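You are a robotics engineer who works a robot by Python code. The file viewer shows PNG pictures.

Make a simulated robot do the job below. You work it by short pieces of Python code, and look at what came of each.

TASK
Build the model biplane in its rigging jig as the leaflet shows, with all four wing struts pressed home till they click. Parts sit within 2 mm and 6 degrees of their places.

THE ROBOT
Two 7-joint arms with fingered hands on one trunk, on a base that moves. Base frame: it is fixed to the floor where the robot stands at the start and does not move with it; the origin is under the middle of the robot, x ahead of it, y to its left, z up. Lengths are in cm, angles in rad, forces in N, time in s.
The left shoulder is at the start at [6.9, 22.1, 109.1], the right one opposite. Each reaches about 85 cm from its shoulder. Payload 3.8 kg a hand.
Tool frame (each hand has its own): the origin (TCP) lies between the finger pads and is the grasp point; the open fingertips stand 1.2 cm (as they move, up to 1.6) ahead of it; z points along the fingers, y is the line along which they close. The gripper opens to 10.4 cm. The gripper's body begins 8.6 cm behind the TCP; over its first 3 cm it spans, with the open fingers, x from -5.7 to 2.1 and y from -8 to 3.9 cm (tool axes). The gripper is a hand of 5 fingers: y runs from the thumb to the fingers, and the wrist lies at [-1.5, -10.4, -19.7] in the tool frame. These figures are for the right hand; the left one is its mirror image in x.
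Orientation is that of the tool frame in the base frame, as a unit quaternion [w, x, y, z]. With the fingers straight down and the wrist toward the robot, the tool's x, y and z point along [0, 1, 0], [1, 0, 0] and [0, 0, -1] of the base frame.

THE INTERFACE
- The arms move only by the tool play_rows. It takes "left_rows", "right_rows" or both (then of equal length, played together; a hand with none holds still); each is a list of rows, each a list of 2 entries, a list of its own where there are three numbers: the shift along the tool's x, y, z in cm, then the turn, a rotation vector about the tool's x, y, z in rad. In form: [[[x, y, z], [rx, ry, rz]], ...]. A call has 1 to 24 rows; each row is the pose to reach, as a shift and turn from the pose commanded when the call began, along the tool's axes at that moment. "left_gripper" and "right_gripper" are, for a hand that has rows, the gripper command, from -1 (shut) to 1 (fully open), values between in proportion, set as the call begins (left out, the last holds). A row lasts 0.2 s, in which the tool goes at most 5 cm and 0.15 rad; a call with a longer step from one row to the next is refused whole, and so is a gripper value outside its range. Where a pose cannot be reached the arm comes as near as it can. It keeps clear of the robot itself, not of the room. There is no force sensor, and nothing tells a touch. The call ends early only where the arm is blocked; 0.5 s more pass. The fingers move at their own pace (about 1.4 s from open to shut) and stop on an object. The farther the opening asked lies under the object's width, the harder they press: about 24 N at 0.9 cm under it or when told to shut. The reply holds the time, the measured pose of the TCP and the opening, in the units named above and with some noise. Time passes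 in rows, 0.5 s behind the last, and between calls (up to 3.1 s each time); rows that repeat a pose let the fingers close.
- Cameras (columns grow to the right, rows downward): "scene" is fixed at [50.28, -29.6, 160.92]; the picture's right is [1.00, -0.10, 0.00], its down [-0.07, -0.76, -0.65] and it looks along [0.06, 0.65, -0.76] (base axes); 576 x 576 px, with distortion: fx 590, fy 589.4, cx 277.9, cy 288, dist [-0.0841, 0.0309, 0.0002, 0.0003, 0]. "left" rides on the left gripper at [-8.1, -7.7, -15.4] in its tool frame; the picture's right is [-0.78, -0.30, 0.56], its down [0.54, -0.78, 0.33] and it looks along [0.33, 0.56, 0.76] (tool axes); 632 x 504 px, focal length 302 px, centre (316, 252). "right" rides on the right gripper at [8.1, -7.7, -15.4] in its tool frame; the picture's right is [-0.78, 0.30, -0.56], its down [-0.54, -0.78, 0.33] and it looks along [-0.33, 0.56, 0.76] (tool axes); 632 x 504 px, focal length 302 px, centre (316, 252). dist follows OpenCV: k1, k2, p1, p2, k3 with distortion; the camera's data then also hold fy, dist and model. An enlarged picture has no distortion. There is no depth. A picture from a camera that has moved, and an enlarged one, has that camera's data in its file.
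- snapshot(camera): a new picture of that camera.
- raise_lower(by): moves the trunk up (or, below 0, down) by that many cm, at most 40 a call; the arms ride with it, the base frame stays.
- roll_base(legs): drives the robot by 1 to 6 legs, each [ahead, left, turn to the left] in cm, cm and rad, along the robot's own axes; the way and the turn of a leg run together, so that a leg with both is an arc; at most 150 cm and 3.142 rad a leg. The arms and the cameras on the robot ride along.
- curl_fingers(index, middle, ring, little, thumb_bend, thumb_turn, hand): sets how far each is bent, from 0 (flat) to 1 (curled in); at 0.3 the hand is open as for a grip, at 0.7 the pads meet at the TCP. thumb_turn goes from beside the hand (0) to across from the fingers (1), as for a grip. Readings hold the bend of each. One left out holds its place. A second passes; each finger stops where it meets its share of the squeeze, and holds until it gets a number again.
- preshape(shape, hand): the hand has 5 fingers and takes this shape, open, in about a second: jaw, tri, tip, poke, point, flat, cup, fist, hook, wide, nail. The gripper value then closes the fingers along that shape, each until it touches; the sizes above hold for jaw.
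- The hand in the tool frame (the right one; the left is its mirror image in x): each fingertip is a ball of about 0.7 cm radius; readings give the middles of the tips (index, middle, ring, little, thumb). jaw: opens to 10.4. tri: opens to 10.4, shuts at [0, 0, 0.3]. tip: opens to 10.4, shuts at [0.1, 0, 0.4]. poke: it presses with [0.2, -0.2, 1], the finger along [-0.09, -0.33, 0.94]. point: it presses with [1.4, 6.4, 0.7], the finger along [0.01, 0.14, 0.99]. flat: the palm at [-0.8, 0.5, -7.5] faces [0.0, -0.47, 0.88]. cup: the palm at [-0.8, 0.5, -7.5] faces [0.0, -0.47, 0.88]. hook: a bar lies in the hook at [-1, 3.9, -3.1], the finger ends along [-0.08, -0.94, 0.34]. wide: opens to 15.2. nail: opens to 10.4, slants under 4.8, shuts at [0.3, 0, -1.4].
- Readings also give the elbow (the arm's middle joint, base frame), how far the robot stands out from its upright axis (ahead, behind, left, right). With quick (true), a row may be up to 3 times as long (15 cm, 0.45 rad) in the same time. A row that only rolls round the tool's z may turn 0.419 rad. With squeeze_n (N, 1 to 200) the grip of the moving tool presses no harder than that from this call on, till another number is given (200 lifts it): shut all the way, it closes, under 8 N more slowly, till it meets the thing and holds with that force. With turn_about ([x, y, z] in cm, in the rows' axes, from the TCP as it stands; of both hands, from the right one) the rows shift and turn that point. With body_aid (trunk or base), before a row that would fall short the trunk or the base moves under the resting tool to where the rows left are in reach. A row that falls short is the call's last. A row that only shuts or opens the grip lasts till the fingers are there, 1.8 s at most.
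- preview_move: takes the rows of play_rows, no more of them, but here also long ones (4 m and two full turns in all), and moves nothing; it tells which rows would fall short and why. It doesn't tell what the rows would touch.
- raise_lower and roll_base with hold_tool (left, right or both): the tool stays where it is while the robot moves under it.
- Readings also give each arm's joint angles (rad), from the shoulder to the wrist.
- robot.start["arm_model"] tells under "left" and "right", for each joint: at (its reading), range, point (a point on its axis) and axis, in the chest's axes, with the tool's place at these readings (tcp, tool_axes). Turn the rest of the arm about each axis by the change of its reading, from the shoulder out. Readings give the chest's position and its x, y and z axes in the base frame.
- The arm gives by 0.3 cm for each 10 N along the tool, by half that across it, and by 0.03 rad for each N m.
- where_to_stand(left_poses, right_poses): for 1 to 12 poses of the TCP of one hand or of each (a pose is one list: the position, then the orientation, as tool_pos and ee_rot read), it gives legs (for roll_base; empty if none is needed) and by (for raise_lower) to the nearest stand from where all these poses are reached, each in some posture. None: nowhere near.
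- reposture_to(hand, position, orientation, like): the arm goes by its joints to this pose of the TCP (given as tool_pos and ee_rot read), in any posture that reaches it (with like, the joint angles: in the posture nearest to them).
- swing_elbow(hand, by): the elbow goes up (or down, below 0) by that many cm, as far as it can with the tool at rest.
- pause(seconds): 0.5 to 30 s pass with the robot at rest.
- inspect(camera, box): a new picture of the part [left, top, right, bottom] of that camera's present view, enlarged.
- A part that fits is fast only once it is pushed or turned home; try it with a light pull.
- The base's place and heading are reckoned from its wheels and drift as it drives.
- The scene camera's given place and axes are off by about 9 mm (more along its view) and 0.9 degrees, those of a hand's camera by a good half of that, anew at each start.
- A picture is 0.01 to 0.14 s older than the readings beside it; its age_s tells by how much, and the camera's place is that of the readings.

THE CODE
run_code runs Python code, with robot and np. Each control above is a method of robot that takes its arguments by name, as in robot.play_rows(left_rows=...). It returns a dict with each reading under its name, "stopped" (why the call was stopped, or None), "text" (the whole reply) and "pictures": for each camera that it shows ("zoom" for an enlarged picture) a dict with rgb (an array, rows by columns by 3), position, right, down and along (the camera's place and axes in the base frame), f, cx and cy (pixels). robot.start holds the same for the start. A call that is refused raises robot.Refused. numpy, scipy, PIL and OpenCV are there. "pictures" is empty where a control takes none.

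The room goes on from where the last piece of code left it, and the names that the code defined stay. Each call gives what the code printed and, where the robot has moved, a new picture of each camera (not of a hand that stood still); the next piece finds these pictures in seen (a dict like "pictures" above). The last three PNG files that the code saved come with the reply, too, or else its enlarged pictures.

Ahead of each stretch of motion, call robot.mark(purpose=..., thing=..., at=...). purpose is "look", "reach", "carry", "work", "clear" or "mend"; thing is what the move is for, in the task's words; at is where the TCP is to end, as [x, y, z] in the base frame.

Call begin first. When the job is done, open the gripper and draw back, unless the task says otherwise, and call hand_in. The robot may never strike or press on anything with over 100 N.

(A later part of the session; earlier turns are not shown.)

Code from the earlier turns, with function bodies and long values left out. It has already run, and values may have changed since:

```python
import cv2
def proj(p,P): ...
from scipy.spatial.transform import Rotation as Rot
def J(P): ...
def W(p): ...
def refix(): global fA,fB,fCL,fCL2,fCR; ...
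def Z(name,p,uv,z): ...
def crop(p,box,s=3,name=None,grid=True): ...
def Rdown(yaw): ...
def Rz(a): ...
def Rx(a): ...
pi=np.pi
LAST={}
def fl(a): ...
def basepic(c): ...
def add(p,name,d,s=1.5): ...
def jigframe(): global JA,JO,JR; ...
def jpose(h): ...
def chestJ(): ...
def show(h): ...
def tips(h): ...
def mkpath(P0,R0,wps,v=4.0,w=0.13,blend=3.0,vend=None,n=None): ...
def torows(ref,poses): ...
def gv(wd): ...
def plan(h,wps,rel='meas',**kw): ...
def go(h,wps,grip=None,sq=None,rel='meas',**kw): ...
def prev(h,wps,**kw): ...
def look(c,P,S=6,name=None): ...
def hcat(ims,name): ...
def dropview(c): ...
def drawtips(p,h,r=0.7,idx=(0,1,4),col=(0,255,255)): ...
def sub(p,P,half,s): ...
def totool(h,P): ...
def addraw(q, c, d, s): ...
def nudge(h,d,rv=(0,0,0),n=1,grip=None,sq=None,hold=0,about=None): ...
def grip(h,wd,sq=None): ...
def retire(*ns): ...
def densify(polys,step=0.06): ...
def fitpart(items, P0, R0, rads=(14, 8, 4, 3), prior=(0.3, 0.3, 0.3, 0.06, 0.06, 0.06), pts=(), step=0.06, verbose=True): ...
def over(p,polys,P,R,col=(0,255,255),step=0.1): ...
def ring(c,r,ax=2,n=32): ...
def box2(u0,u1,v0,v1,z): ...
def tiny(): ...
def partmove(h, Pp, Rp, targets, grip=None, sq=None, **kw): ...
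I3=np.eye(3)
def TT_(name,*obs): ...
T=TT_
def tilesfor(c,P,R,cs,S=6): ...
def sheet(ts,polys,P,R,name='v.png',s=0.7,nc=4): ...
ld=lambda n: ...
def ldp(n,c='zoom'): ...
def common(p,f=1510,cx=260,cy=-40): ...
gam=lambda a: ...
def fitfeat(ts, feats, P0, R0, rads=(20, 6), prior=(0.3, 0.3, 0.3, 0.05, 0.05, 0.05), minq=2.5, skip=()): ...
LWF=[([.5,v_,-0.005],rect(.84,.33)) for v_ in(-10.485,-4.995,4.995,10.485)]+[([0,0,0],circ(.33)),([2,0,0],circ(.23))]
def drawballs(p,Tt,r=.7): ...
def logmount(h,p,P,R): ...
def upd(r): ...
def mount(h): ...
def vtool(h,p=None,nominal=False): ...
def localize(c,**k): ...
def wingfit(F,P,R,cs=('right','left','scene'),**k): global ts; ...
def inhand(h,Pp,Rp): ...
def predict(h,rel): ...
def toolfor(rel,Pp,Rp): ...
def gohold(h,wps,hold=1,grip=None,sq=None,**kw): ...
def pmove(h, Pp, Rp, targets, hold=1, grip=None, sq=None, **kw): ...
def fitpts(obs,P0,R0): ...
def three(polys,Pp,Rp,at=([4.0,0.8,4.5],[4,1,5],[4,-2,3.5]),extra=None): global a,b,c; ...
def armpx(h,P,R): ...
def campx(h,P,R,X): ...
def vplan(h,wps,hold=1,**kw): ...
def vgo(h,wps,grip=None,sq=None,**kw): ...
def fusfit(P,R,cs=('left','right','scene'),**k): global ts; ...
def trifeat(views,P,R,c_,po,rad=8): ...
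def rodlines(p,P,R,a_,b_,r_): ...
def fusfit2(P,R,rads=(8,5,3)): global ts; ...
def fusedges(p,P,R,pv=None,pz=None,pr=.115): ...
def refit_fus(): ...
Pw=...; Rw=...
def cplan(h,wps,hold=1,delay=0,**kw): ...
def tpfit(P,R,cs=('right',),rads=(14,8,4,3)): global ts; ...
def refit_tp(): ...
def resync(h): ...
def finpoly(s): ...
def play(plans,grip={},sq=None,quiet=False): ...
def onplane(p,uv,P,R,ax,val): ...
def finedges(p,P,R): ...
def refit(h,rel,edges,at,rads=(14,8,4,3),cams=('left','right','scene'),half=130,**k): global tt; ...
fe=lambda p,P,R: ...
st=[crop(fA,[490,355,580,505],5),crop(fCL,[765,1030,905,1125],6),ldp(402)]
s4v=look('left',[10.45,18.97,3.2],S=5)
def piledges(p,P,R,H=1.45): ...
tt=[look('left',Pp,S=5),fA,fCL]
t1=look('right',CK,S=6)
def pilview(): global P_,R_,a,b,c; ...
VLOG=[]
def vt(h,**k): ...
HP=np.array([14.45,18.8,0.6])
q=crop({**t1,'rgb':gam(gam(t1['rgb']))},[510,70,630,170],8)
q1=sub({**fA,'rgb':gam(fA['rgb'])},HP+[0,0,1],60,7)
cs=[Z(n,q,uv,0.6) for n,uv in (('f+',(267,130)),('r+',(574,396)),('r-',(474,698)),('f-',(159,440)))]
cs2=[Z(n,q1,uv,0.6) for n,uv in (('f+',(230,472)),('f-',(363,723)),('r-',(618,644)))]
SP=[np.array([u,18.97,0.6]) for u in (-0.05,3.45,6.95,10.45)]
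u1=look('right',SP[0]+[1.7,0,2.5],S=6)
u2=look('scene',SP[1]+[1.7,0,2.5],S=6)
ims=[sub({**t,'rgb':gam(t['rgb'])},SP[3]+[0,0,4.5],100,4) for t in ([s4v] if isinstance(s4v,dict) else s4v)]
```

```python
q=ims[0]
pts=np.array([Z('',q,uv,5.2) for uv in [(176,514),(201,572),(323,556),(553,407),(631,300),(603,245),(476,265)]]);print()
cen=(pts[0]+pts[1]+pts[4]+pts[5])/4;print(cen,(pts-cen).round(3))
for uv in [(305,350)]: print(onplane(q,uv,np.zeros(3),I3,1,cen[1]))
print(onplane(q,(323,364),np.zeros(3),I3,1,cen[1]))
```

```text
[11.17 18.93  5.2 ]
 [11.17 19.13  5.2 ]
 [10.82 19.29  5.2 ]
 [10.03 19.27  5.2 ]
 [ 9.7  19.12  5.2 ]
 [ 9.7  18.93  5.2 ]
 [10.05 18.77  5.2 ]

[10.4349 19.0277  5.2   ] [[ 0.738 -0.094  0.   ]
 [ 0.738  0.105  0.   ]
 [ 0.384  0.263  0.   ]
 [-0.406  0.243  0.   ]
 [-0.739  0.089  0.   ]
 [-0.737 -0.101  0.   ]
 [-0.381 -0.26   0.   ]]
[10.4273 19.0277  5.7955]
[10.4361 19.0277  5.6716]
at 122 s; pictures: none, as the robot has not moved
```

```python
SEC=np.array([[.74,-.097],[.74,.097],[.39,.255],[-.39,.255],[-.74,.097],[-.74,-.097],[-.39,-.255],[.39,-.255]]);SL=4.6
def stredges(p,P,R,L=None,z0=0.0,z1=None,top=True,bot=True,ten=None):
    L=L or SL;z1=L if z1 is None else z1
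    C=(J(p['position'])-P)@R;n=len(SEC);out=[]
    E=np.roll(SEC,-1,0)-SEC;N=np.stack([E[:,1],-E[:,0]],1);vis=((C[:2]-SEC)*N).sum(1)>0
    for i in range(n):
        if vis[i]!=vis[i-1]: out.append(np.array([[*SEC[i],z0],[*SEC[i],z1]]))
        if vis[i] and bot: out.append(np.array([[*SEC[i],0],[*SEC[(i+1)%n],0]]))
    if top:
        d=C[:2]/np.linalg.norm(C[:2]);e=np.array([-d[1],d[0]])
        for i in range(n):
            A_,B_=SEC[i],SEC[(i+1)%n];ts_=np.linspace(0,1,12)[:,None];X=A_+ts_*(B_-A_)
            ok=~((np.abs(X@e)<.26)&(X@d<0))
            for seg in np.split(np.arange(12),np.where(np.diff(ok.astype(int)))[0]+1):
                if ok[seg[0]] and len(seg)>2: out.append(np.array([[*X[seg[0]],L],[*X[seg[-1]],L]]))
        for s_ in(1,-1): out.append(np.array([[*(s_*.21*e),L],[*(s_*.21*e),L+.47]]))
        t=np.linspace(-1.3,1.3,9)[:,None];out.append(np.hstack([.21*(np.cos(t)*d+np.sin(t)*e),np.full((9,1),L)]))
    if ten:
        a_,b_,h_=ten;su,sv=np.sign(C[0]),np.sign(C[1])
        out.append(np.array([[-su*a_,sv*b_,-h_],[su*a_,sv*b_,-h_],[su*a_,-sv*b_,-h_]]))
        out+=[np.array([[x,y,-.15],[x,y,-h_]]) for x,y in((-su*a_,sv*b_),(su*a_,-sv*b_))]
    return out
SPR=[]
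for i in range(4):
    vs=[fA,fCL,fCR]+([look('right',SP[i]+[0,0,2.5],S=6)] if i<3 else [s4v])+([u2] if i<3 else [])
    vs=[t for t in vs if 0<proj(t,W(SP[i]))[0][0]<t['rgb'].shape[1] and 0<proj(t,W(SP[i]))[0][1]<t['rgb'].shape[0] or t is s4v]
    SPR.append(fitpart([(t,stredges(t,SP[i],I3)) for t in vs],SP[i],I3,rads=(8,5,3),prior=(.1,.1,.05,.03,.03,.03)))
    if i==0: v0=vs
P_,R_=SPR[0]
hcat([over(sub({**t,'rgb':gam(t['rgb'])},P_+[0,0,2.6],160,2),stredges(t,P_,R_),P_,R_) for t in v0[-3:]],'v.png')
```

```text
part at [-0.061 19.008  0.59 ] rot [ 0.0069 -0.0026  0.0074] sd [0.005 0.007 0.008 0.002 0.002 0.007] inl [0.99, 0.87, 1.0, 0.98]
part at [ 3.439 19.008  0.588] rot [ 0.0053 -0.0021  0.0047] sd [0.005 0.008 0.009 0.002 0.002 0.008] inl [0.99, 0.73, 0.78, 0.99]
part at [ 6.937 19.015  0.581] rot [ 0.0052 -0.0016  0.0165] sd [0.005 0.008 0.007 0.002 0.002 0.007] inl [0.98, 0.94, 0.92, 1.0]
part at [10.443 18.999  0.598] rot [-0.0026 -0.0004  0.0021] sd [0.004 0.004 0.008 0.001 0.001 0.005] inl [0.93, 0.98, 0.97]
at 122 s; pictures: v.png
```

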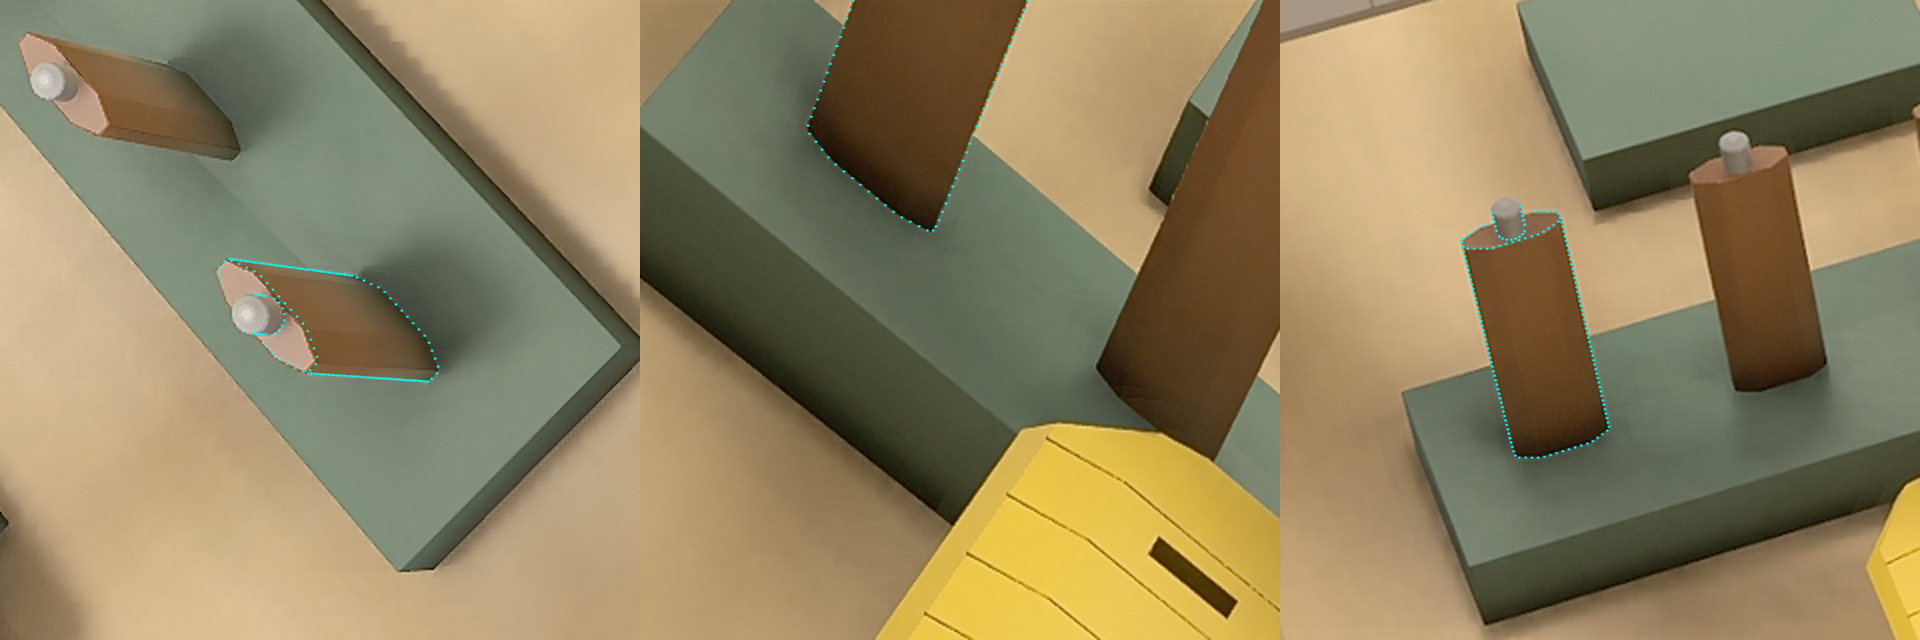

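```python
Pw2,Rw2=wingfit(LWF,Pw,Rw);print(Pw,Rot.from_matrix(Rw).as_euler('ZYX'))
RL=Rdown(-pi/2)
def strutgrip(i,off=(0.03,-0.04,-0.03)): return np.array([SPR[i][0][0]-0.03,18.97,4.2])-np.array(off)
G=strutgrip(3)
wp=[([9.25,0.6,11.6],Rx(-0.13)@RL),([9.8,9,11.8],Rx(-0.05)@RL),(G+[0,0,4.8],RL),(G,RL)]
prev('left',wp,blend=1.5)
robot.mark(purpose='reach',thing='wing strut (first)',at=fl(W(G)))
ref,ps=plan('left',wp,rel='cmd',blend=1.5,v=3.6)
print([J(p[0]).round(1).tolist() for p in ps])
```

```text
part at [4.174 0.033 4.587] yaw,pitch,roll [-0.0124  0.0047  0.0007] sd [0.006 0.009 0.026 0.001 0.05  0.001]
    0.3:0.1 1.3:0.1 2.1:0.3 3.0:0.2 4.0:0.4 4.1:0.4 7.2:0.3 7.3:0.4 8.0:0.6 8.1:0.2
[4.1817 0.0469 4.5903] [-0.013   0.0047  0.0004]
8 every row is in reach
left fingertips at the last pose, as now bent (base frame): [[45.4, 46.1, 86.5], [45.2, 49.0, 91.6], [46.6, 49.9, 92.6], [47.9, 50.2, 93.3], [43.8, 50.7, 86.7]]
[[9.2, 0.5, 10.4], [9.4, 3.3, 11.7], [9.6, 6.7, 11.7], [9.9, 10.1, 11.5], [10.1, 13.4, 10.6], [10.2, 16.7, 9.7], [10.4, 19.0, 7.6], [10.4, 19.0, 5.4], [10.4, 19.0, 4.2]]
at 122 s; pictures: scene, 2297_zoom.png, 2299_zoom.png, 2300_zoom.png
```

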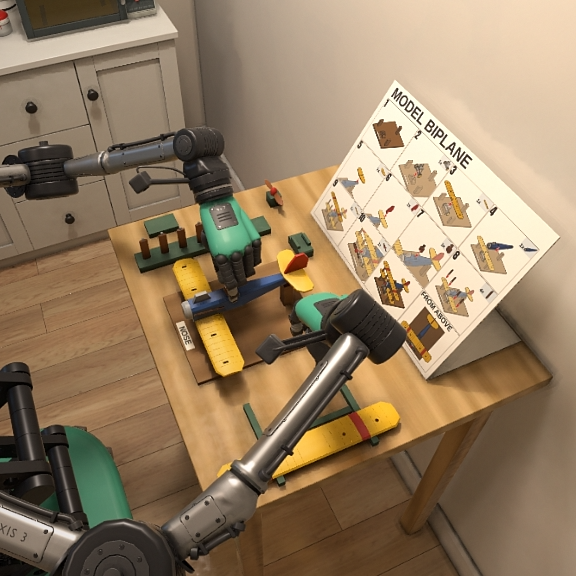

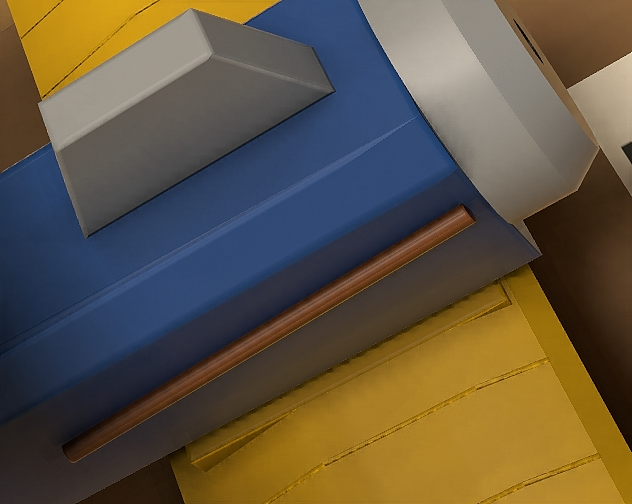

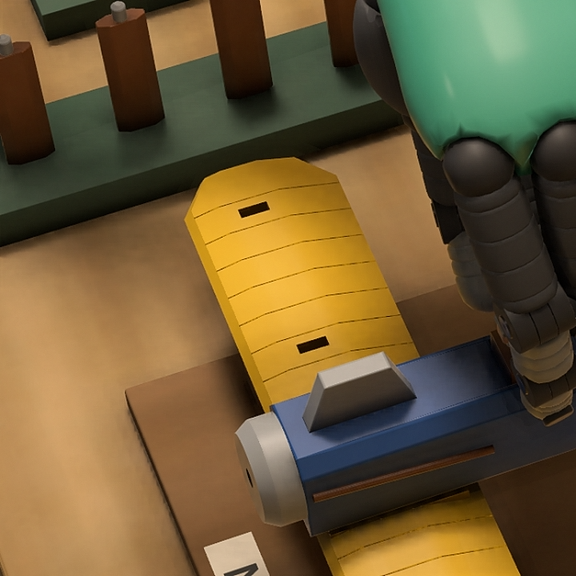

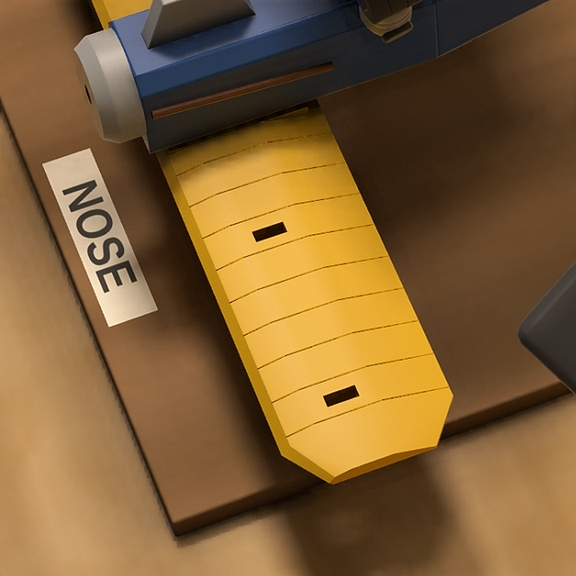

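```python
Pw,Rw=Pw2,Rw2
wp=[([9.25,0.6,11.8],Rx(-0.13)@RL),([9.8,9,11.8],Rx(-0.05)@RL),(G+[0,0,4.8],RL),(G,RL)]
gohold('left',wp,hold=1,grip=2.6,blend=1.5,v=3.4)
P,R=vt('left');localize('right')
def strview(P_,R_,cams=('left','right','scene'),ten=None,zc=2.4,name='v.png'):
    global tt
    tt=[look(c_,P_+R_@[0,0,zc],S={'left':3.5,'right':4,'scene':6}[c_]) for c_ in cams]
    hcat([over({**t,'rgb':gam(t['rgb'])},stredges(t,P_,R_,ten=ten),P_,R_) for t in tt],name)
strview(*SPR[3])
```

```text
left J [10.591 19.003  4.213] yaw -1.5738 z [-0.003   0.0066 -1.    ] w 2.89 q [1.145, 0.717, -0.714, 1.527, 1.611, -1.573, -0.972] t 124.1
   rows 11 meas-cmd [ 0.208 -0.007 -0.017] [ 0.0066  0.003  -0.003 ]
left located on 16 of 53 rms 0.5;    vision TCP [10.491 18.927  4.291] z [-0.0041  0.0056 -1.    ] tips [[10.36, 16.91, 3.9], [11.43, 19.33, 8.92], [10.51, 21.11, 4.03]]
   vision-cmd [ 0.108 -0.083  0.061] [ 0.0056  0.0041 -0.0041]
right located on 21 of 51 rms 0.47;
at 124 s; pictures: scene, left, v.png
```

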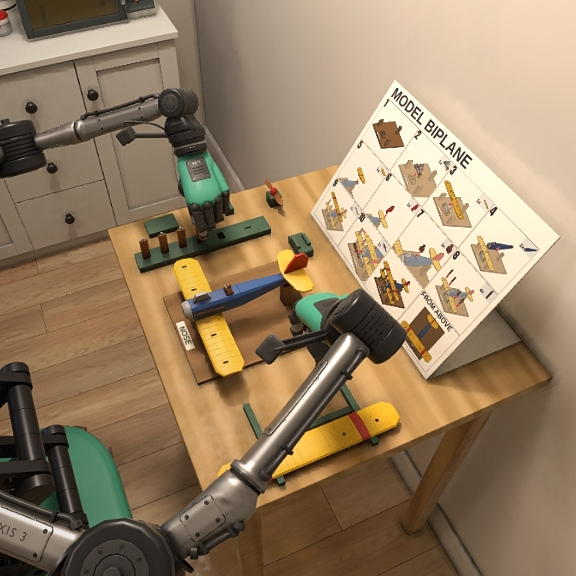

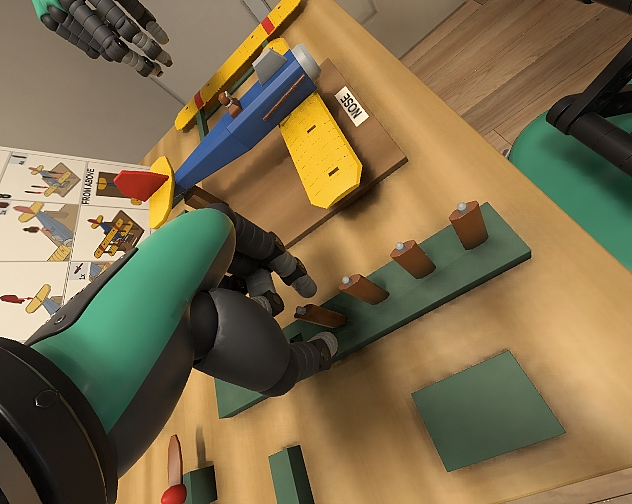

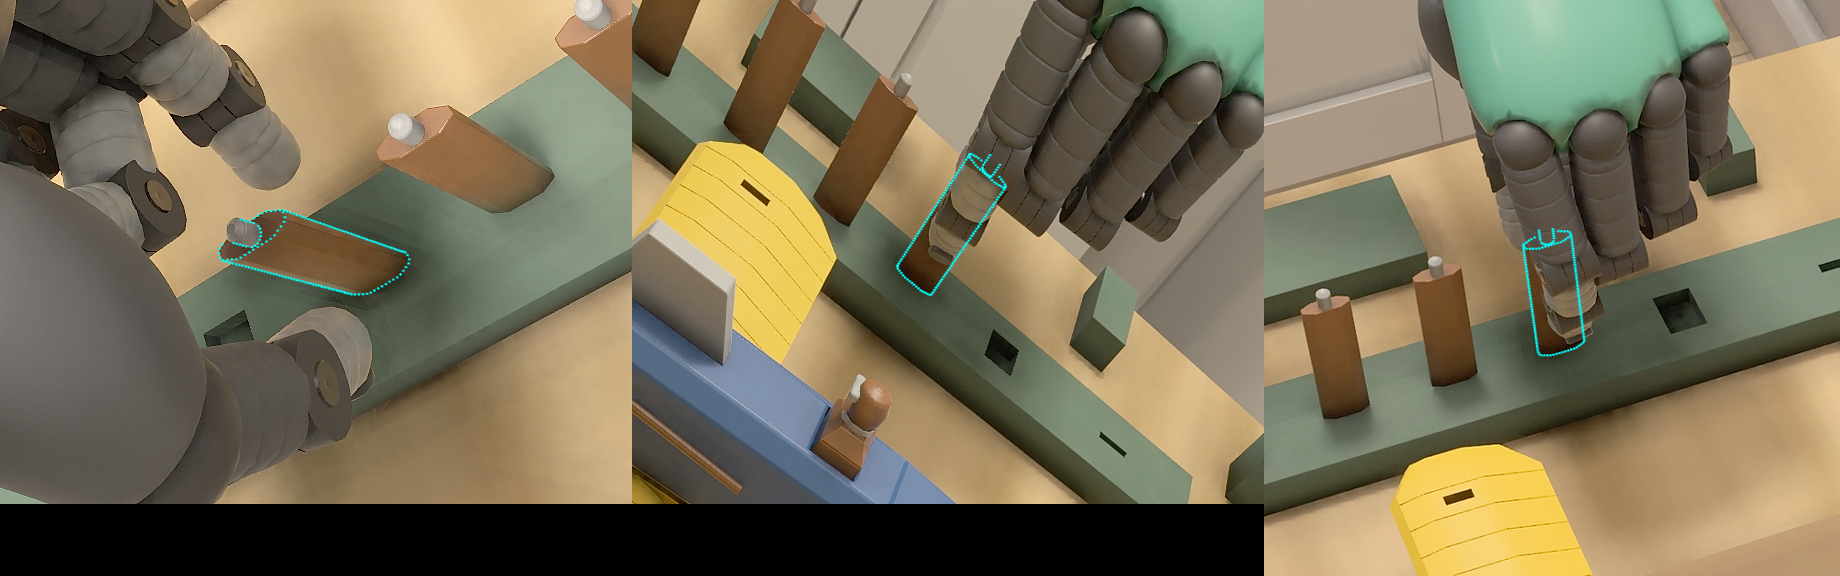

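```python
grip('left',0,15)
P,R=vt('left');localize('right')
def strfit(P_,R_,cams=('left','right','scene'),ten=None,rads=(10,6,4,3),zo=1.8,prior=(.15,.15,.15,.04,.04,.05),h='left',name='v.png'):
    global tt
    tt=[look(c_,P_+R_@[0,0,2.4 if c_==h else 1.2],S=4.5 if c_==h else 6) for c_ in cams]
    ed=lambda t,c_,P,R: stredges(t,P,R,ten=ten) if c_==h else stredges(t,P,R,z1=zo,top=False,ten=ten)
    P,R=fitpart([(t,ed(t,c_,P_,R_)) for t,c_ in zip(tt,cams)],P_,R_,rads=rads,prior=prior)
    ims=[]
    for t,c_ in zip(tt,cams):
        q={**t,'rgb':gam(t['rgb'])}
        if c_!=h: q=sub(q,P+R@[0,0,.6],*{'scene':(75,4)}.get(c_,(100,3)))
        ims.append(over(q,ed(t,c_,P,R),P,R))
    hcat(ims,name);return P,R
Ps,Rs=strfit(*SPR[3])
```

```text
left J [10.575 18.987  4.223] yaw -1.5738 z [-0.003   0.0066 -1.    ] w 0.3 q [1.143, 0.717, -0.714, 1.527, 1.613, -1.573, -0.972] t 126.2
   tips [[-0.19, 0.54, 0.4], [0.88, -0.4, -5.26], [-0.09, -0.91, 0.15]]
left located on 16 of 53 rms 0.53;    vision TCP [10.491 18.895  4.296] z [-0.0035  0.0049 -1.    ] tips [[10.3, 18.36, 3.89], [11.39, 19.27, 9.55], [10.4, 19.81, 4.15]]
   vision-cmd [ 0.108 -0.115  0.066] [ 0.0049  0.0035 -0.0038]
right located on 21 of 51 rms 0.49; part at [10.428 19.001  0.679] rot [-0.0362 -0.0056 -0.0872] sd [0.006 0.006 0.012 0.002 0.003 0.006] inl [0.69, 0.83, 0.92]
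at 126 s; pictures: scene, left, v.png
```

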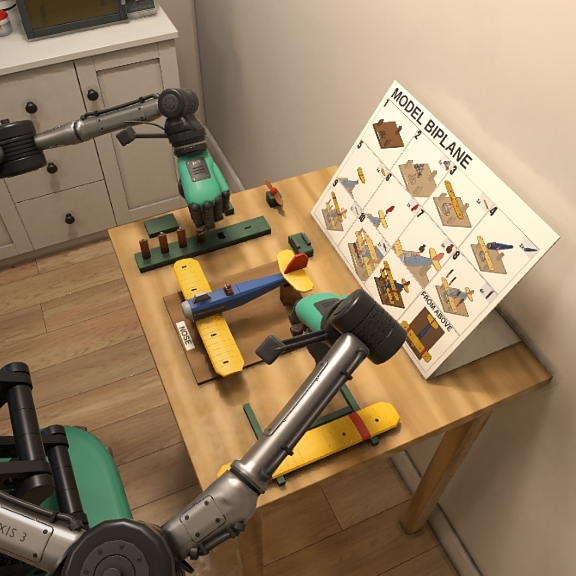

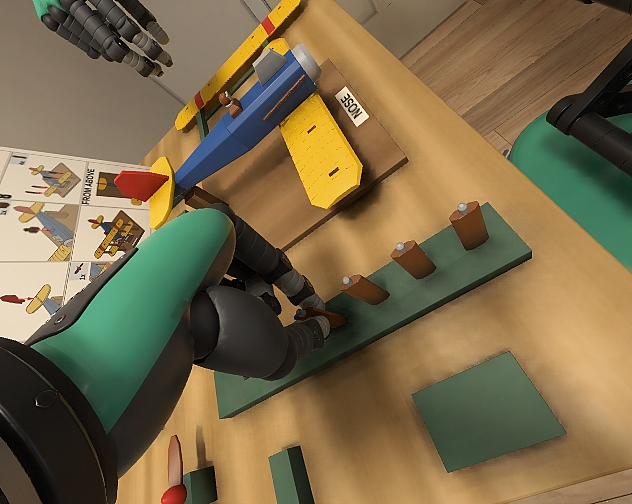

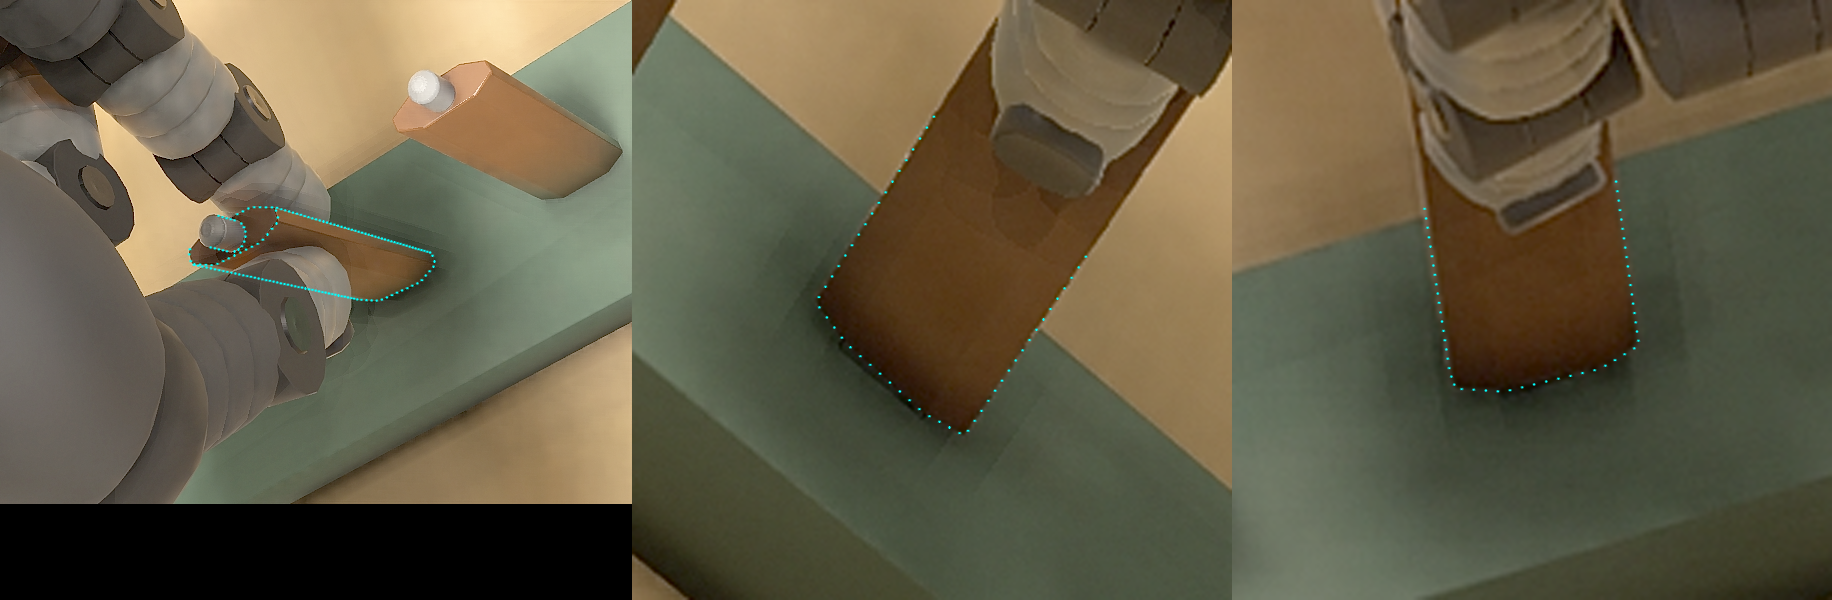

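```python
rels=inhand('left',Ps,Rs)
def slot(v): return Pw+Rw@np.array([.5,v,0])
Rsl=Rz(Rot.from_matrix(Rw).as_euler('ZYX')[0])
S=slot(-4.995);print(S)
tg=[(Ps+[0,0,2.6],Rs),([9.0,14,8.3],Rs),([5.6,3.5,11.2],Rsl),(S+[0,0,6.3],Rsl),(S+[0,0,1.5],Rsl)]
prev('left',[toolfor(rels,*t) for t in tg],blend=1.5)
robot.mark(purpose='carry',thing='wing strut (inner right)',at=fl(W(toolfor(rels,S,Rsl)[0])))
pmove('left',Ps,Rs,tg,v=3.0,blend=1.5,hold=1)
vt('left');localize('right');P_,R_=predict('left',rels);print(P_)
strview(P_,R_,zc=1.5);tips('left')
```

```text
[ 4.6113 -4.9679  4.5813]
10 every row is in reach
left fingertips at the last pose, as now bent (base frame): [[46.8, 23.0, 92.0], [47.6, 24.1, 97.7], [49.0, 24.9, 98.5], [50.0, 25.3, 99.1], [46.5, 24.4, 92.2]]
left J [ 4.657 -5.09   9.643] yaw -1.4986 z [-0.0117  0.0357 -0.9993] w 0.15 q [1.354, 0.288, -0.974, 1.646, 1.374, -1.461, -0.332] t 129.3
   rows 14 meas-cmd [-0.014 -0.011 -0.081] [-0.0001  0.0046 -0.0025]
left located on 11 of 30 rms 0.4;    vision TCP [ 4.697 -5.195  9.646] z [-0.0094  0.0343 -0.9994] tips [[4.61, -5.71, 9.2], [5.66, -5.17, 15.58], [4.54, -4.29, 9.53]]
   vision-cmd [ 0.027 -0.115 -0.078] [-0.0015  0.0022 -0.001 ]
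right located on 18 of 51 rms 0.36; [ 4.6063 -4.9871  6.034 ]
at 129 s; pictures: scene, left, v.png
```

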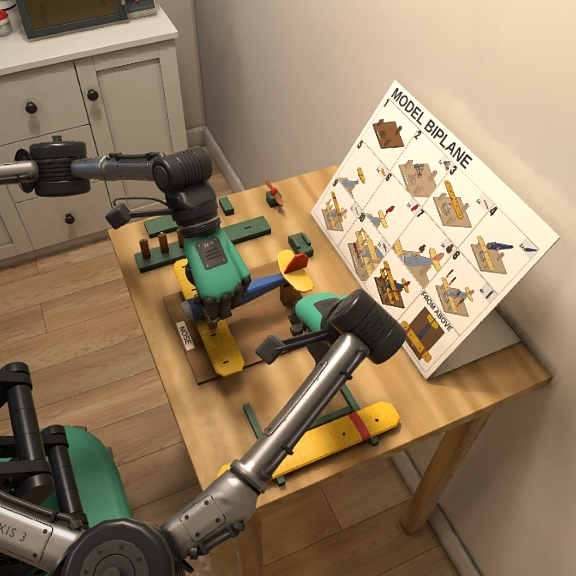

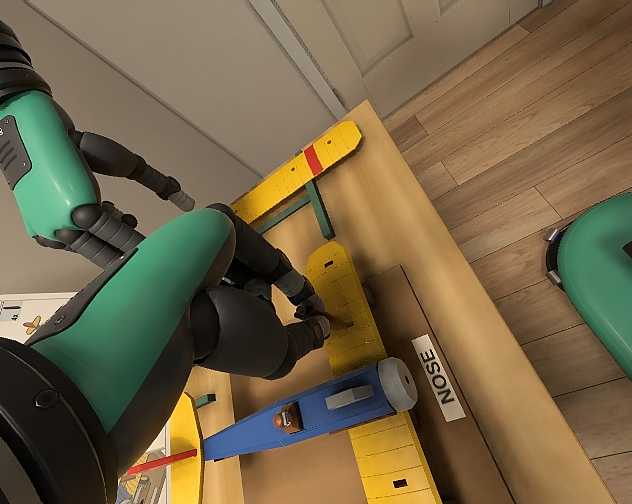

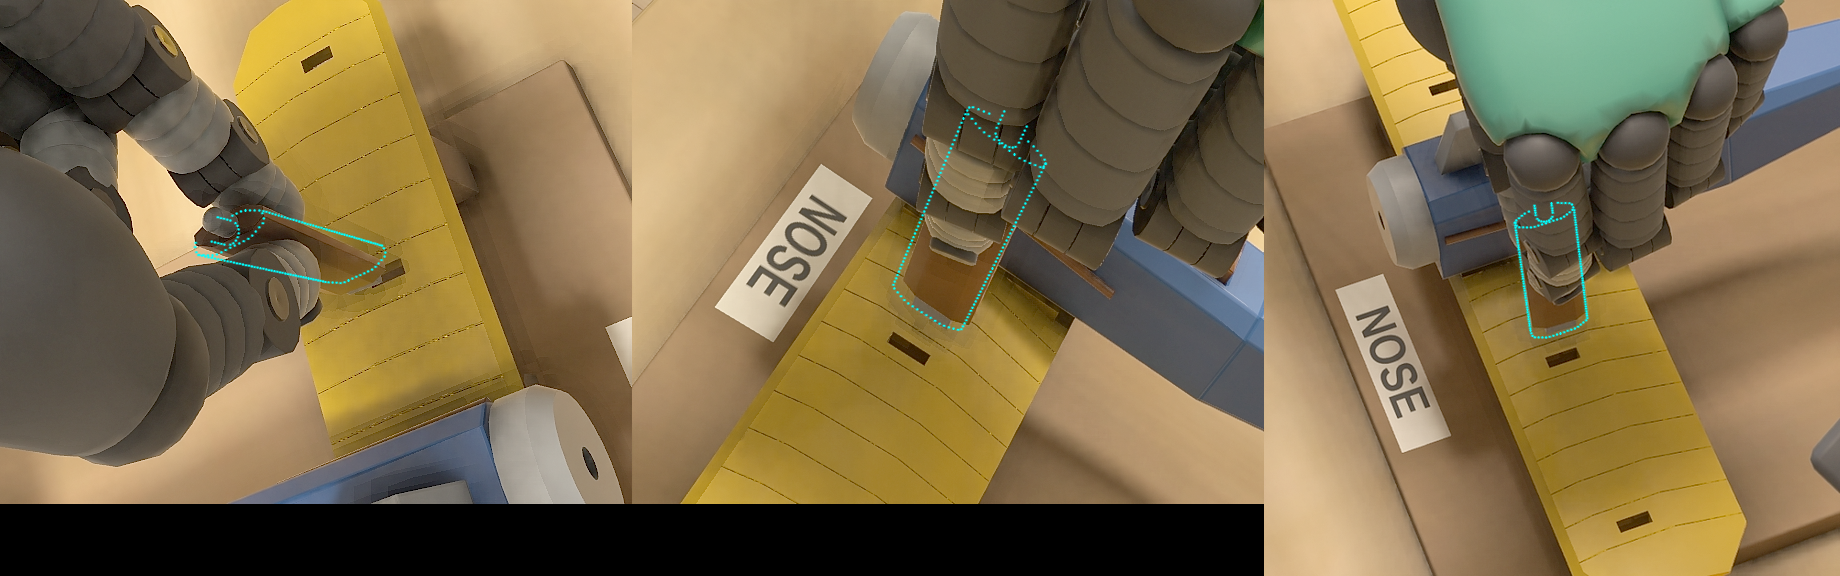

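```python
tips('left');print(LAST['left_fingertips'])
Ps,Rs=strfit(P_+[0,0.35,0],Rx(0.11)@R_,rads=(14,10,6,4,3),zo=1.3,prior=(.2,.2,.2,.05,.05,.08))
b=sub({**tt[1],'rgb':gam(tt[1]['rgb'])},Ps+[0,0,-.3],90,5);c=sub({**tt[2],'rgb':gam(tt[2]['rgb'])},Ps+[0,0,-.3],50,9)
tl=look('left',Ps+[0,0,2],S=6);a=crop({**tl,'rgb':gam(tl['rgb'])},[60,100,600,420],3)
hcat([b,c],'v1.png');hcat([a],'v2.png')
```

```text
[[-0.12, 0.52, 0.43], [0.92, -0.16, -5.94], [2.49, -0.53, -6.53], [3.73, -0.6, -7.01], [-0.09, -0.91, 0.15]]
part at [ 4.715 -4.734  6.066] rot [ 0.0731 -0.0319 -0.063 ] sd [0.006 0.006 0.009 0.002 0.003 0.006] inl [0.72, 0.76, 0.93]
at 129 s; pictures: v.png, v1.png, v2.png
```

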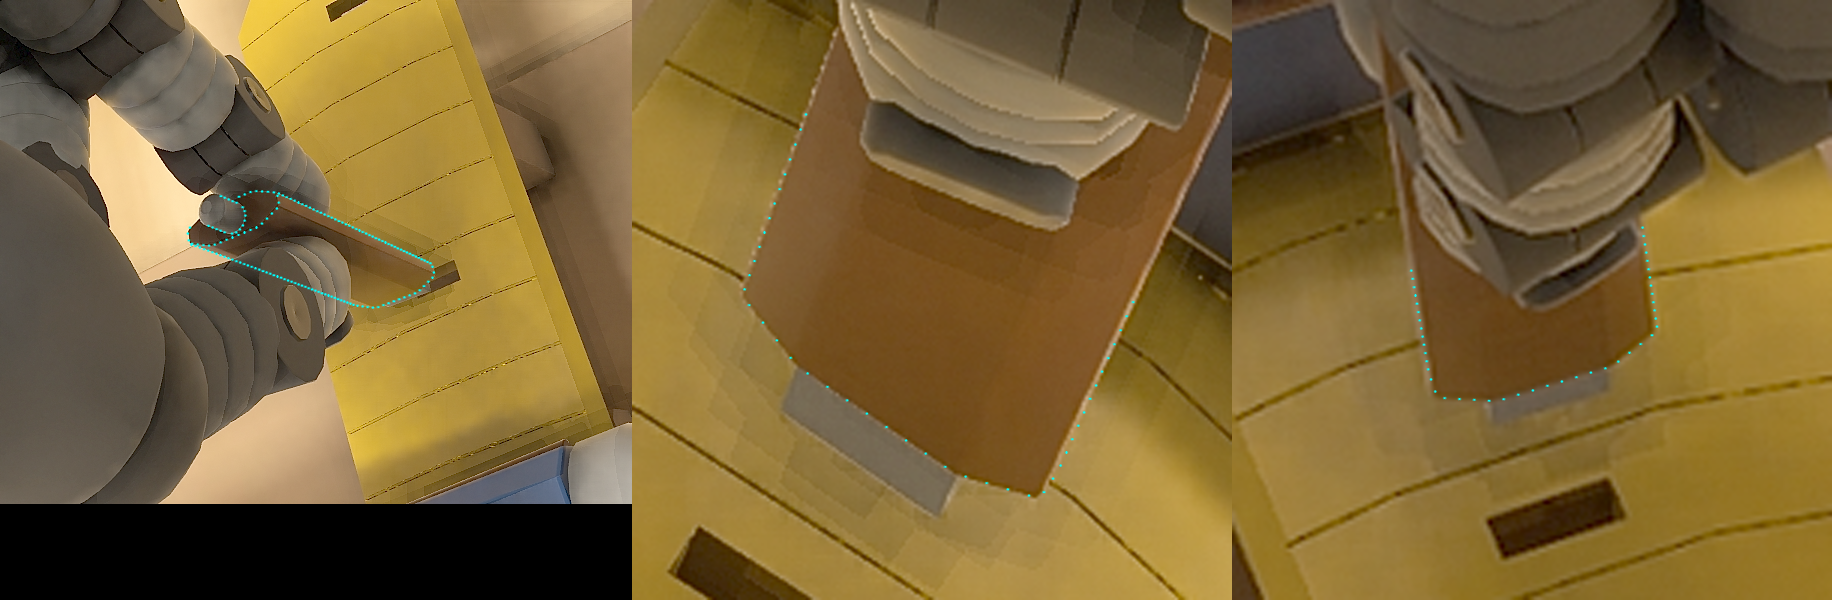

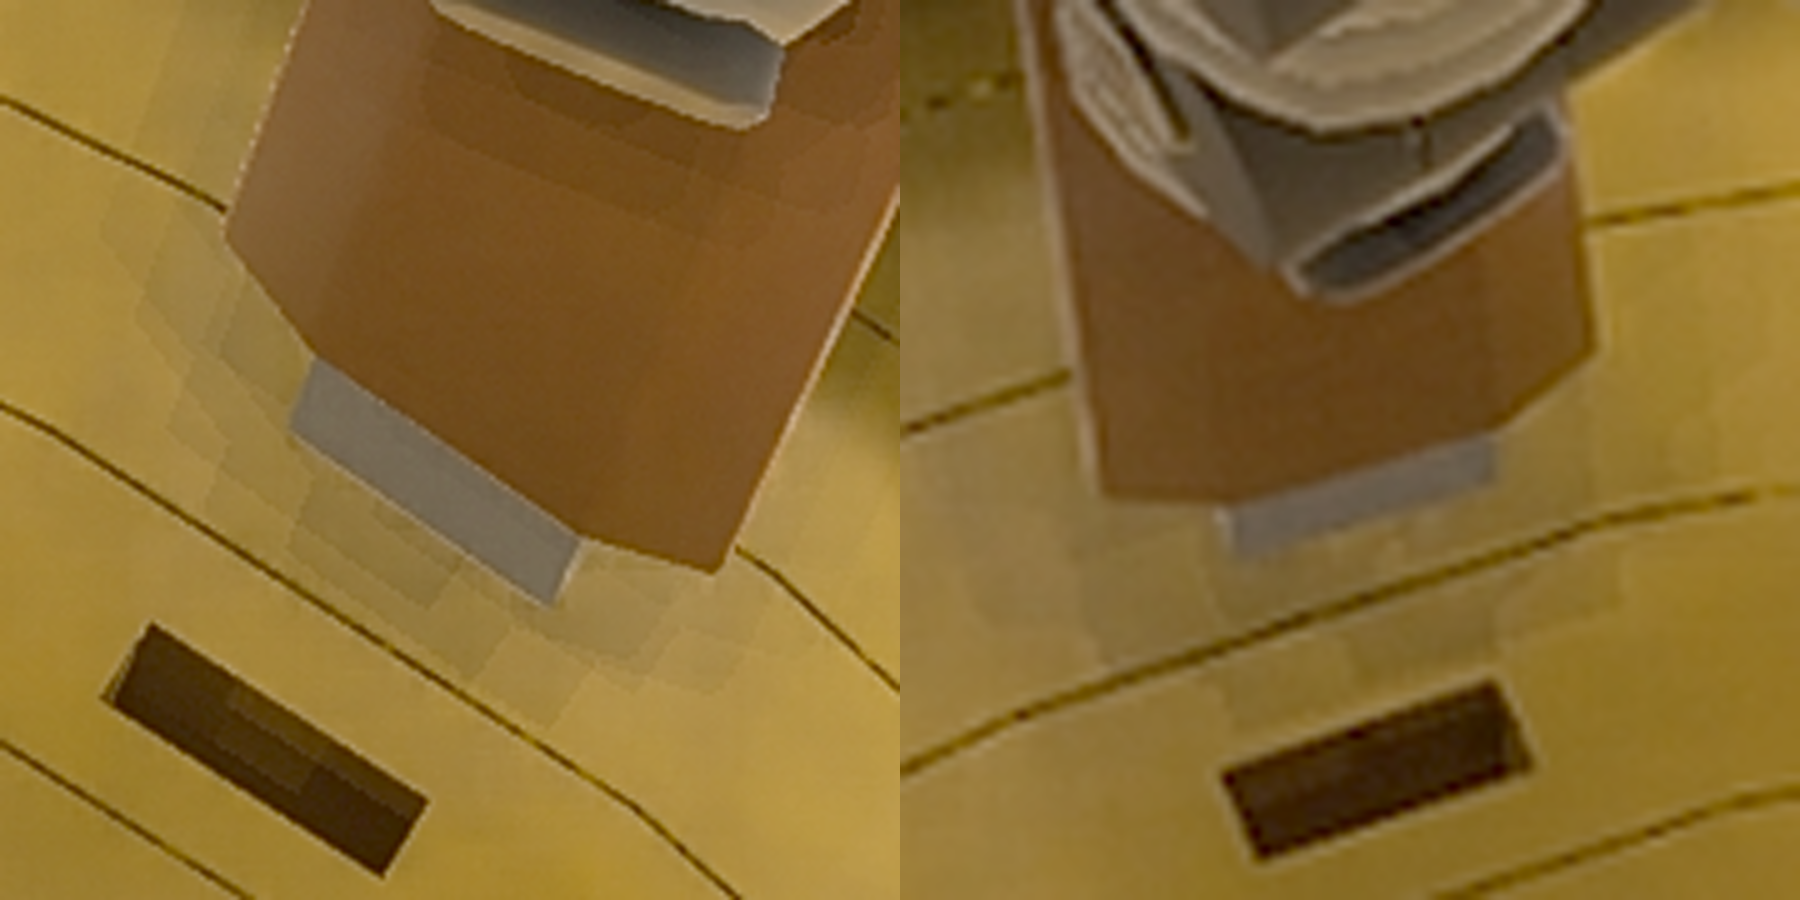

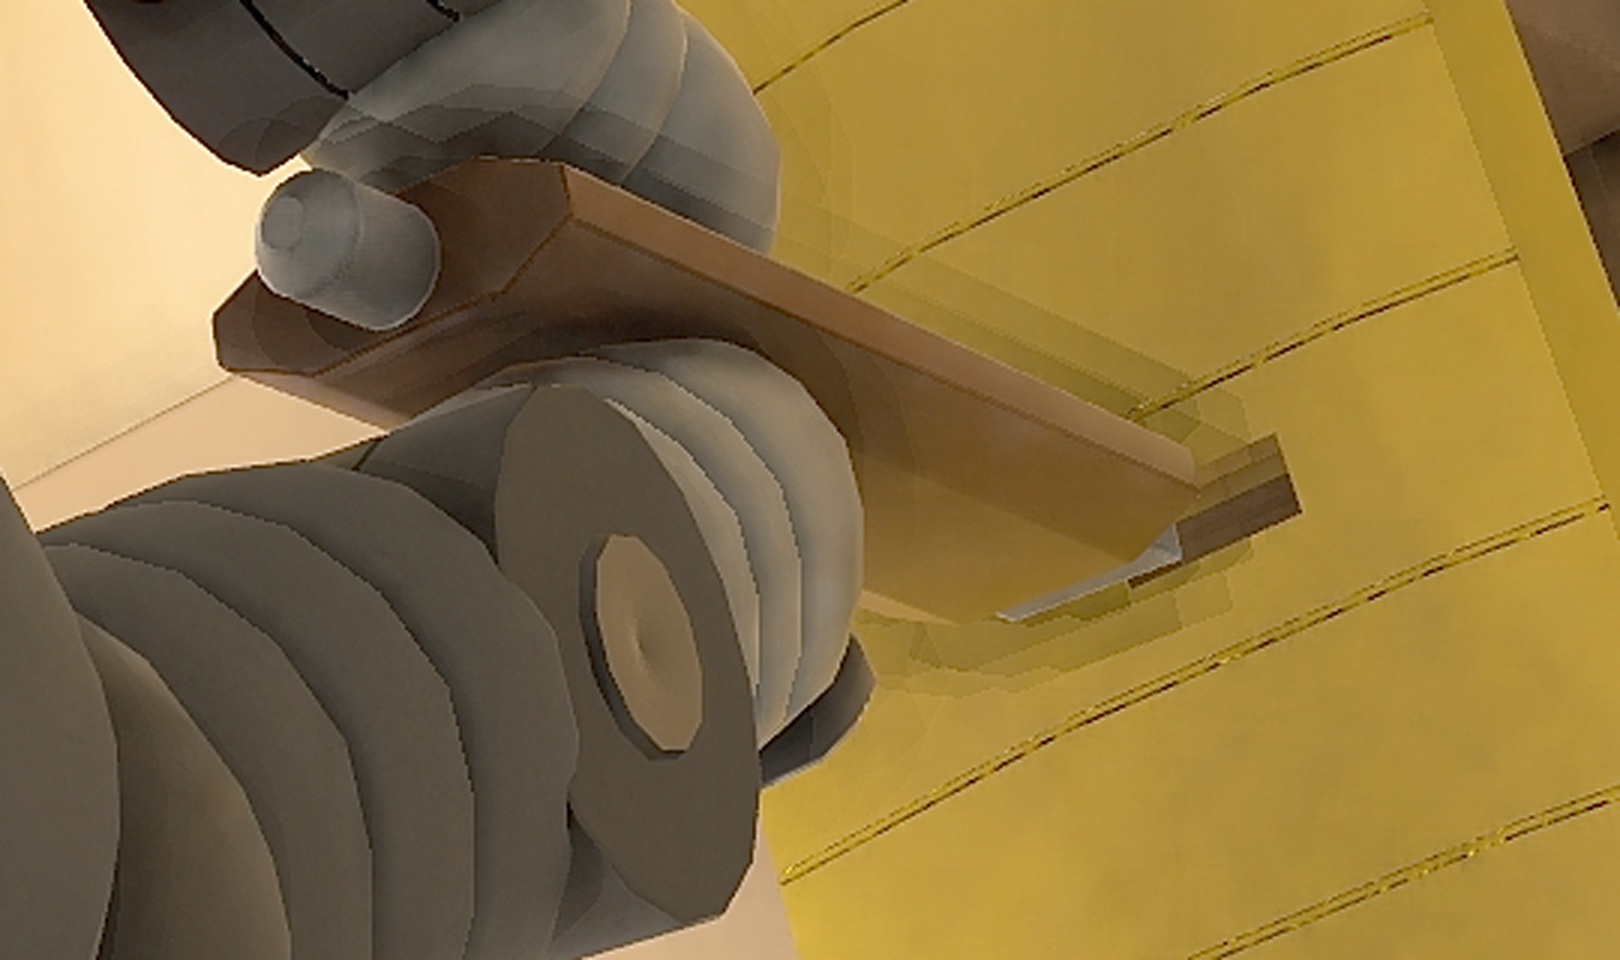

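```python
ob=[(b,(-1,-1),(290,432)),(b,(1,-1),(553,607)),(c,(-1,-1),(335,563)),(c,(1,-1),(597,481)),(a,(-1,1),(1181,561)),(a,(1,1),(1008,621))]
def f(x): return np.concatenate([proj(t,W(Ps+Rs@np.array([s[0]*x[0]+x[3],s[1]*x[1],-x[2]])))[0]-np.array(uv) for t,s,uv in ob])
s_=least_squares(f,[.37,.13,.5,0]);print(s_.x.round(3),s_.fun.round(1))
print([T('',b,u1_,c,u2_) for u1_,u2_ in (((152,622),(321,773)),((429,801),(596,678)),((384,878),(635,770)),((101,697),(360,863)))]);print(S)
for uv in ((1277,433),(1303,512)): Z('',a,uv,4.58)
for uv in ((152,622),(429,801),(384,878),(101,697)): Z('',b,uv,4.58)
```

```text
[ 0.396  0.15   0.457 -0.016] [-2.3 -2.5 -3.1 -0.6  3.6 -0.5  5.7  1.2 -1.9 -4.1  2.4 -1.5]
 [ 4.19 -4.78  4.57] e 0.01;  [ 5.04 -4.77  4.54] e 0.0;  [ 5.03 -5.11  4.54] e 0.01;  [ 4.18 -5.15  4.59] e 0.0; [array([ 4.1892, -4.7826,  4.5722]), array([ 5.0385, -4.766 ,  4.5427]), array([ 5.0346, -5.1107,  4.5372]), array([ 4.1808, -5.1453,  4.5941])]
[ 4.6113 -4.9679  4.5813]
 [ 4.17 -5.13  4.58]
 [ 4.17 -4.78  4.58]
 [ 4.19 -4.78  4.58]
 [ 5.04 -4.8   4.58]
 [ 5.04 -5.14  4.58]
 [ 4.18 -5.13  4.58]
at 129 s; pictures: none, as the robot has not moved
```

```python
TEN=(.395,.145,.46);S=np.array([4.61,-4.962,4.58])
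Ps,Rs=strfit(Ps,Rs,rads=(4,3),zo=1.3,ten=TEN)
rels=inhand('left',Ps,Rs)
def meanoff(h,n=4):
    E=[e for e in VLOG if e[0]==h];m=np.mean([e[3] for e in E[-n:]],0);return m-E[-1][3]
print(meanoff('left'))
pmove('left',Ps,Rs,[(S+[0,0,.72]-meanoff('left'),Rsl)],n=3,hold=1)
def strnow(h='left',cams=('left','right','scene'),ten=TEN,**k):
    global Ps,Rs,rels
    vt(h)
    if len(cams)>2: localize('right' if h=='left' else 'left')
    P_,R_=predict(h,rels);Ps,Rs=strfit(P_,R_,cams=cams,ten=ten,h=h,**{'zo':1.3,**k});old=rels;rels=inhand(h,Ps,Rs)
    print('   in-hand shift (J)',(Ps-P_).round(3),Rot.from_matrix(Rs@R_.T).as_rotvec().round(3),' tenon tip - slot',(Ps+Rs@[0,0,-.46]-S).round(3),'shoulder gap',round(Ps[2]-S[2],3))
strnow()
```

```text
part at [ 4.695 -4.729  6.061] rot [ 0.0743 -0.027  -0.0645] sd [0.005 0.005 0.008 0.002 0.002 0.006] inl [0.73, 0.68, 0.63]
[0.0342 0.0084 0.0563]
left J [ 4.676 -5.16   8.923] yaw -1.4445 z [-0.0391 -0.0304 -0.9988] w 0.14 q [1.297, 0.323, -0.949, 1.677, 1.372, -1.403, -0.302] t 130.4
   rows 4 meas-cmd [ 0.008 -0.11  -0.006] [ 0.0092  0.0047 -0.0006]
left located on 10 of 30 rms 0.53;    vision TCP [ 4.716 -5.099  8.847] z [-0.0383 -0.0331 -0.9987] tips [[4.65, -5.64, 8.44], [5.84, -4.63, 14.74], [4.51, -4.21, 8.68]]
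   vision-cmd [ 0.048 -0.049 -0.082] [ 0.0065  0.0039 -0.0003]
right located on 16 of 51 rms 0.34; part at [ 4.619 -4.726  5.105] rot [0.0848 0.0086 0.0242] sd [0.005 0.006 0.011 0.002 0.003 0.008] inl [0.62, 0.62, 0.47]
   in-hand shift (J) [ 0.027  0.149 -0.137] [0.077 0.006 0.036]  tenon tip - slot [0.005 0.275 0.066] shoulder gap 0.525
at 130 s; pictures: scene, left, v.png
```

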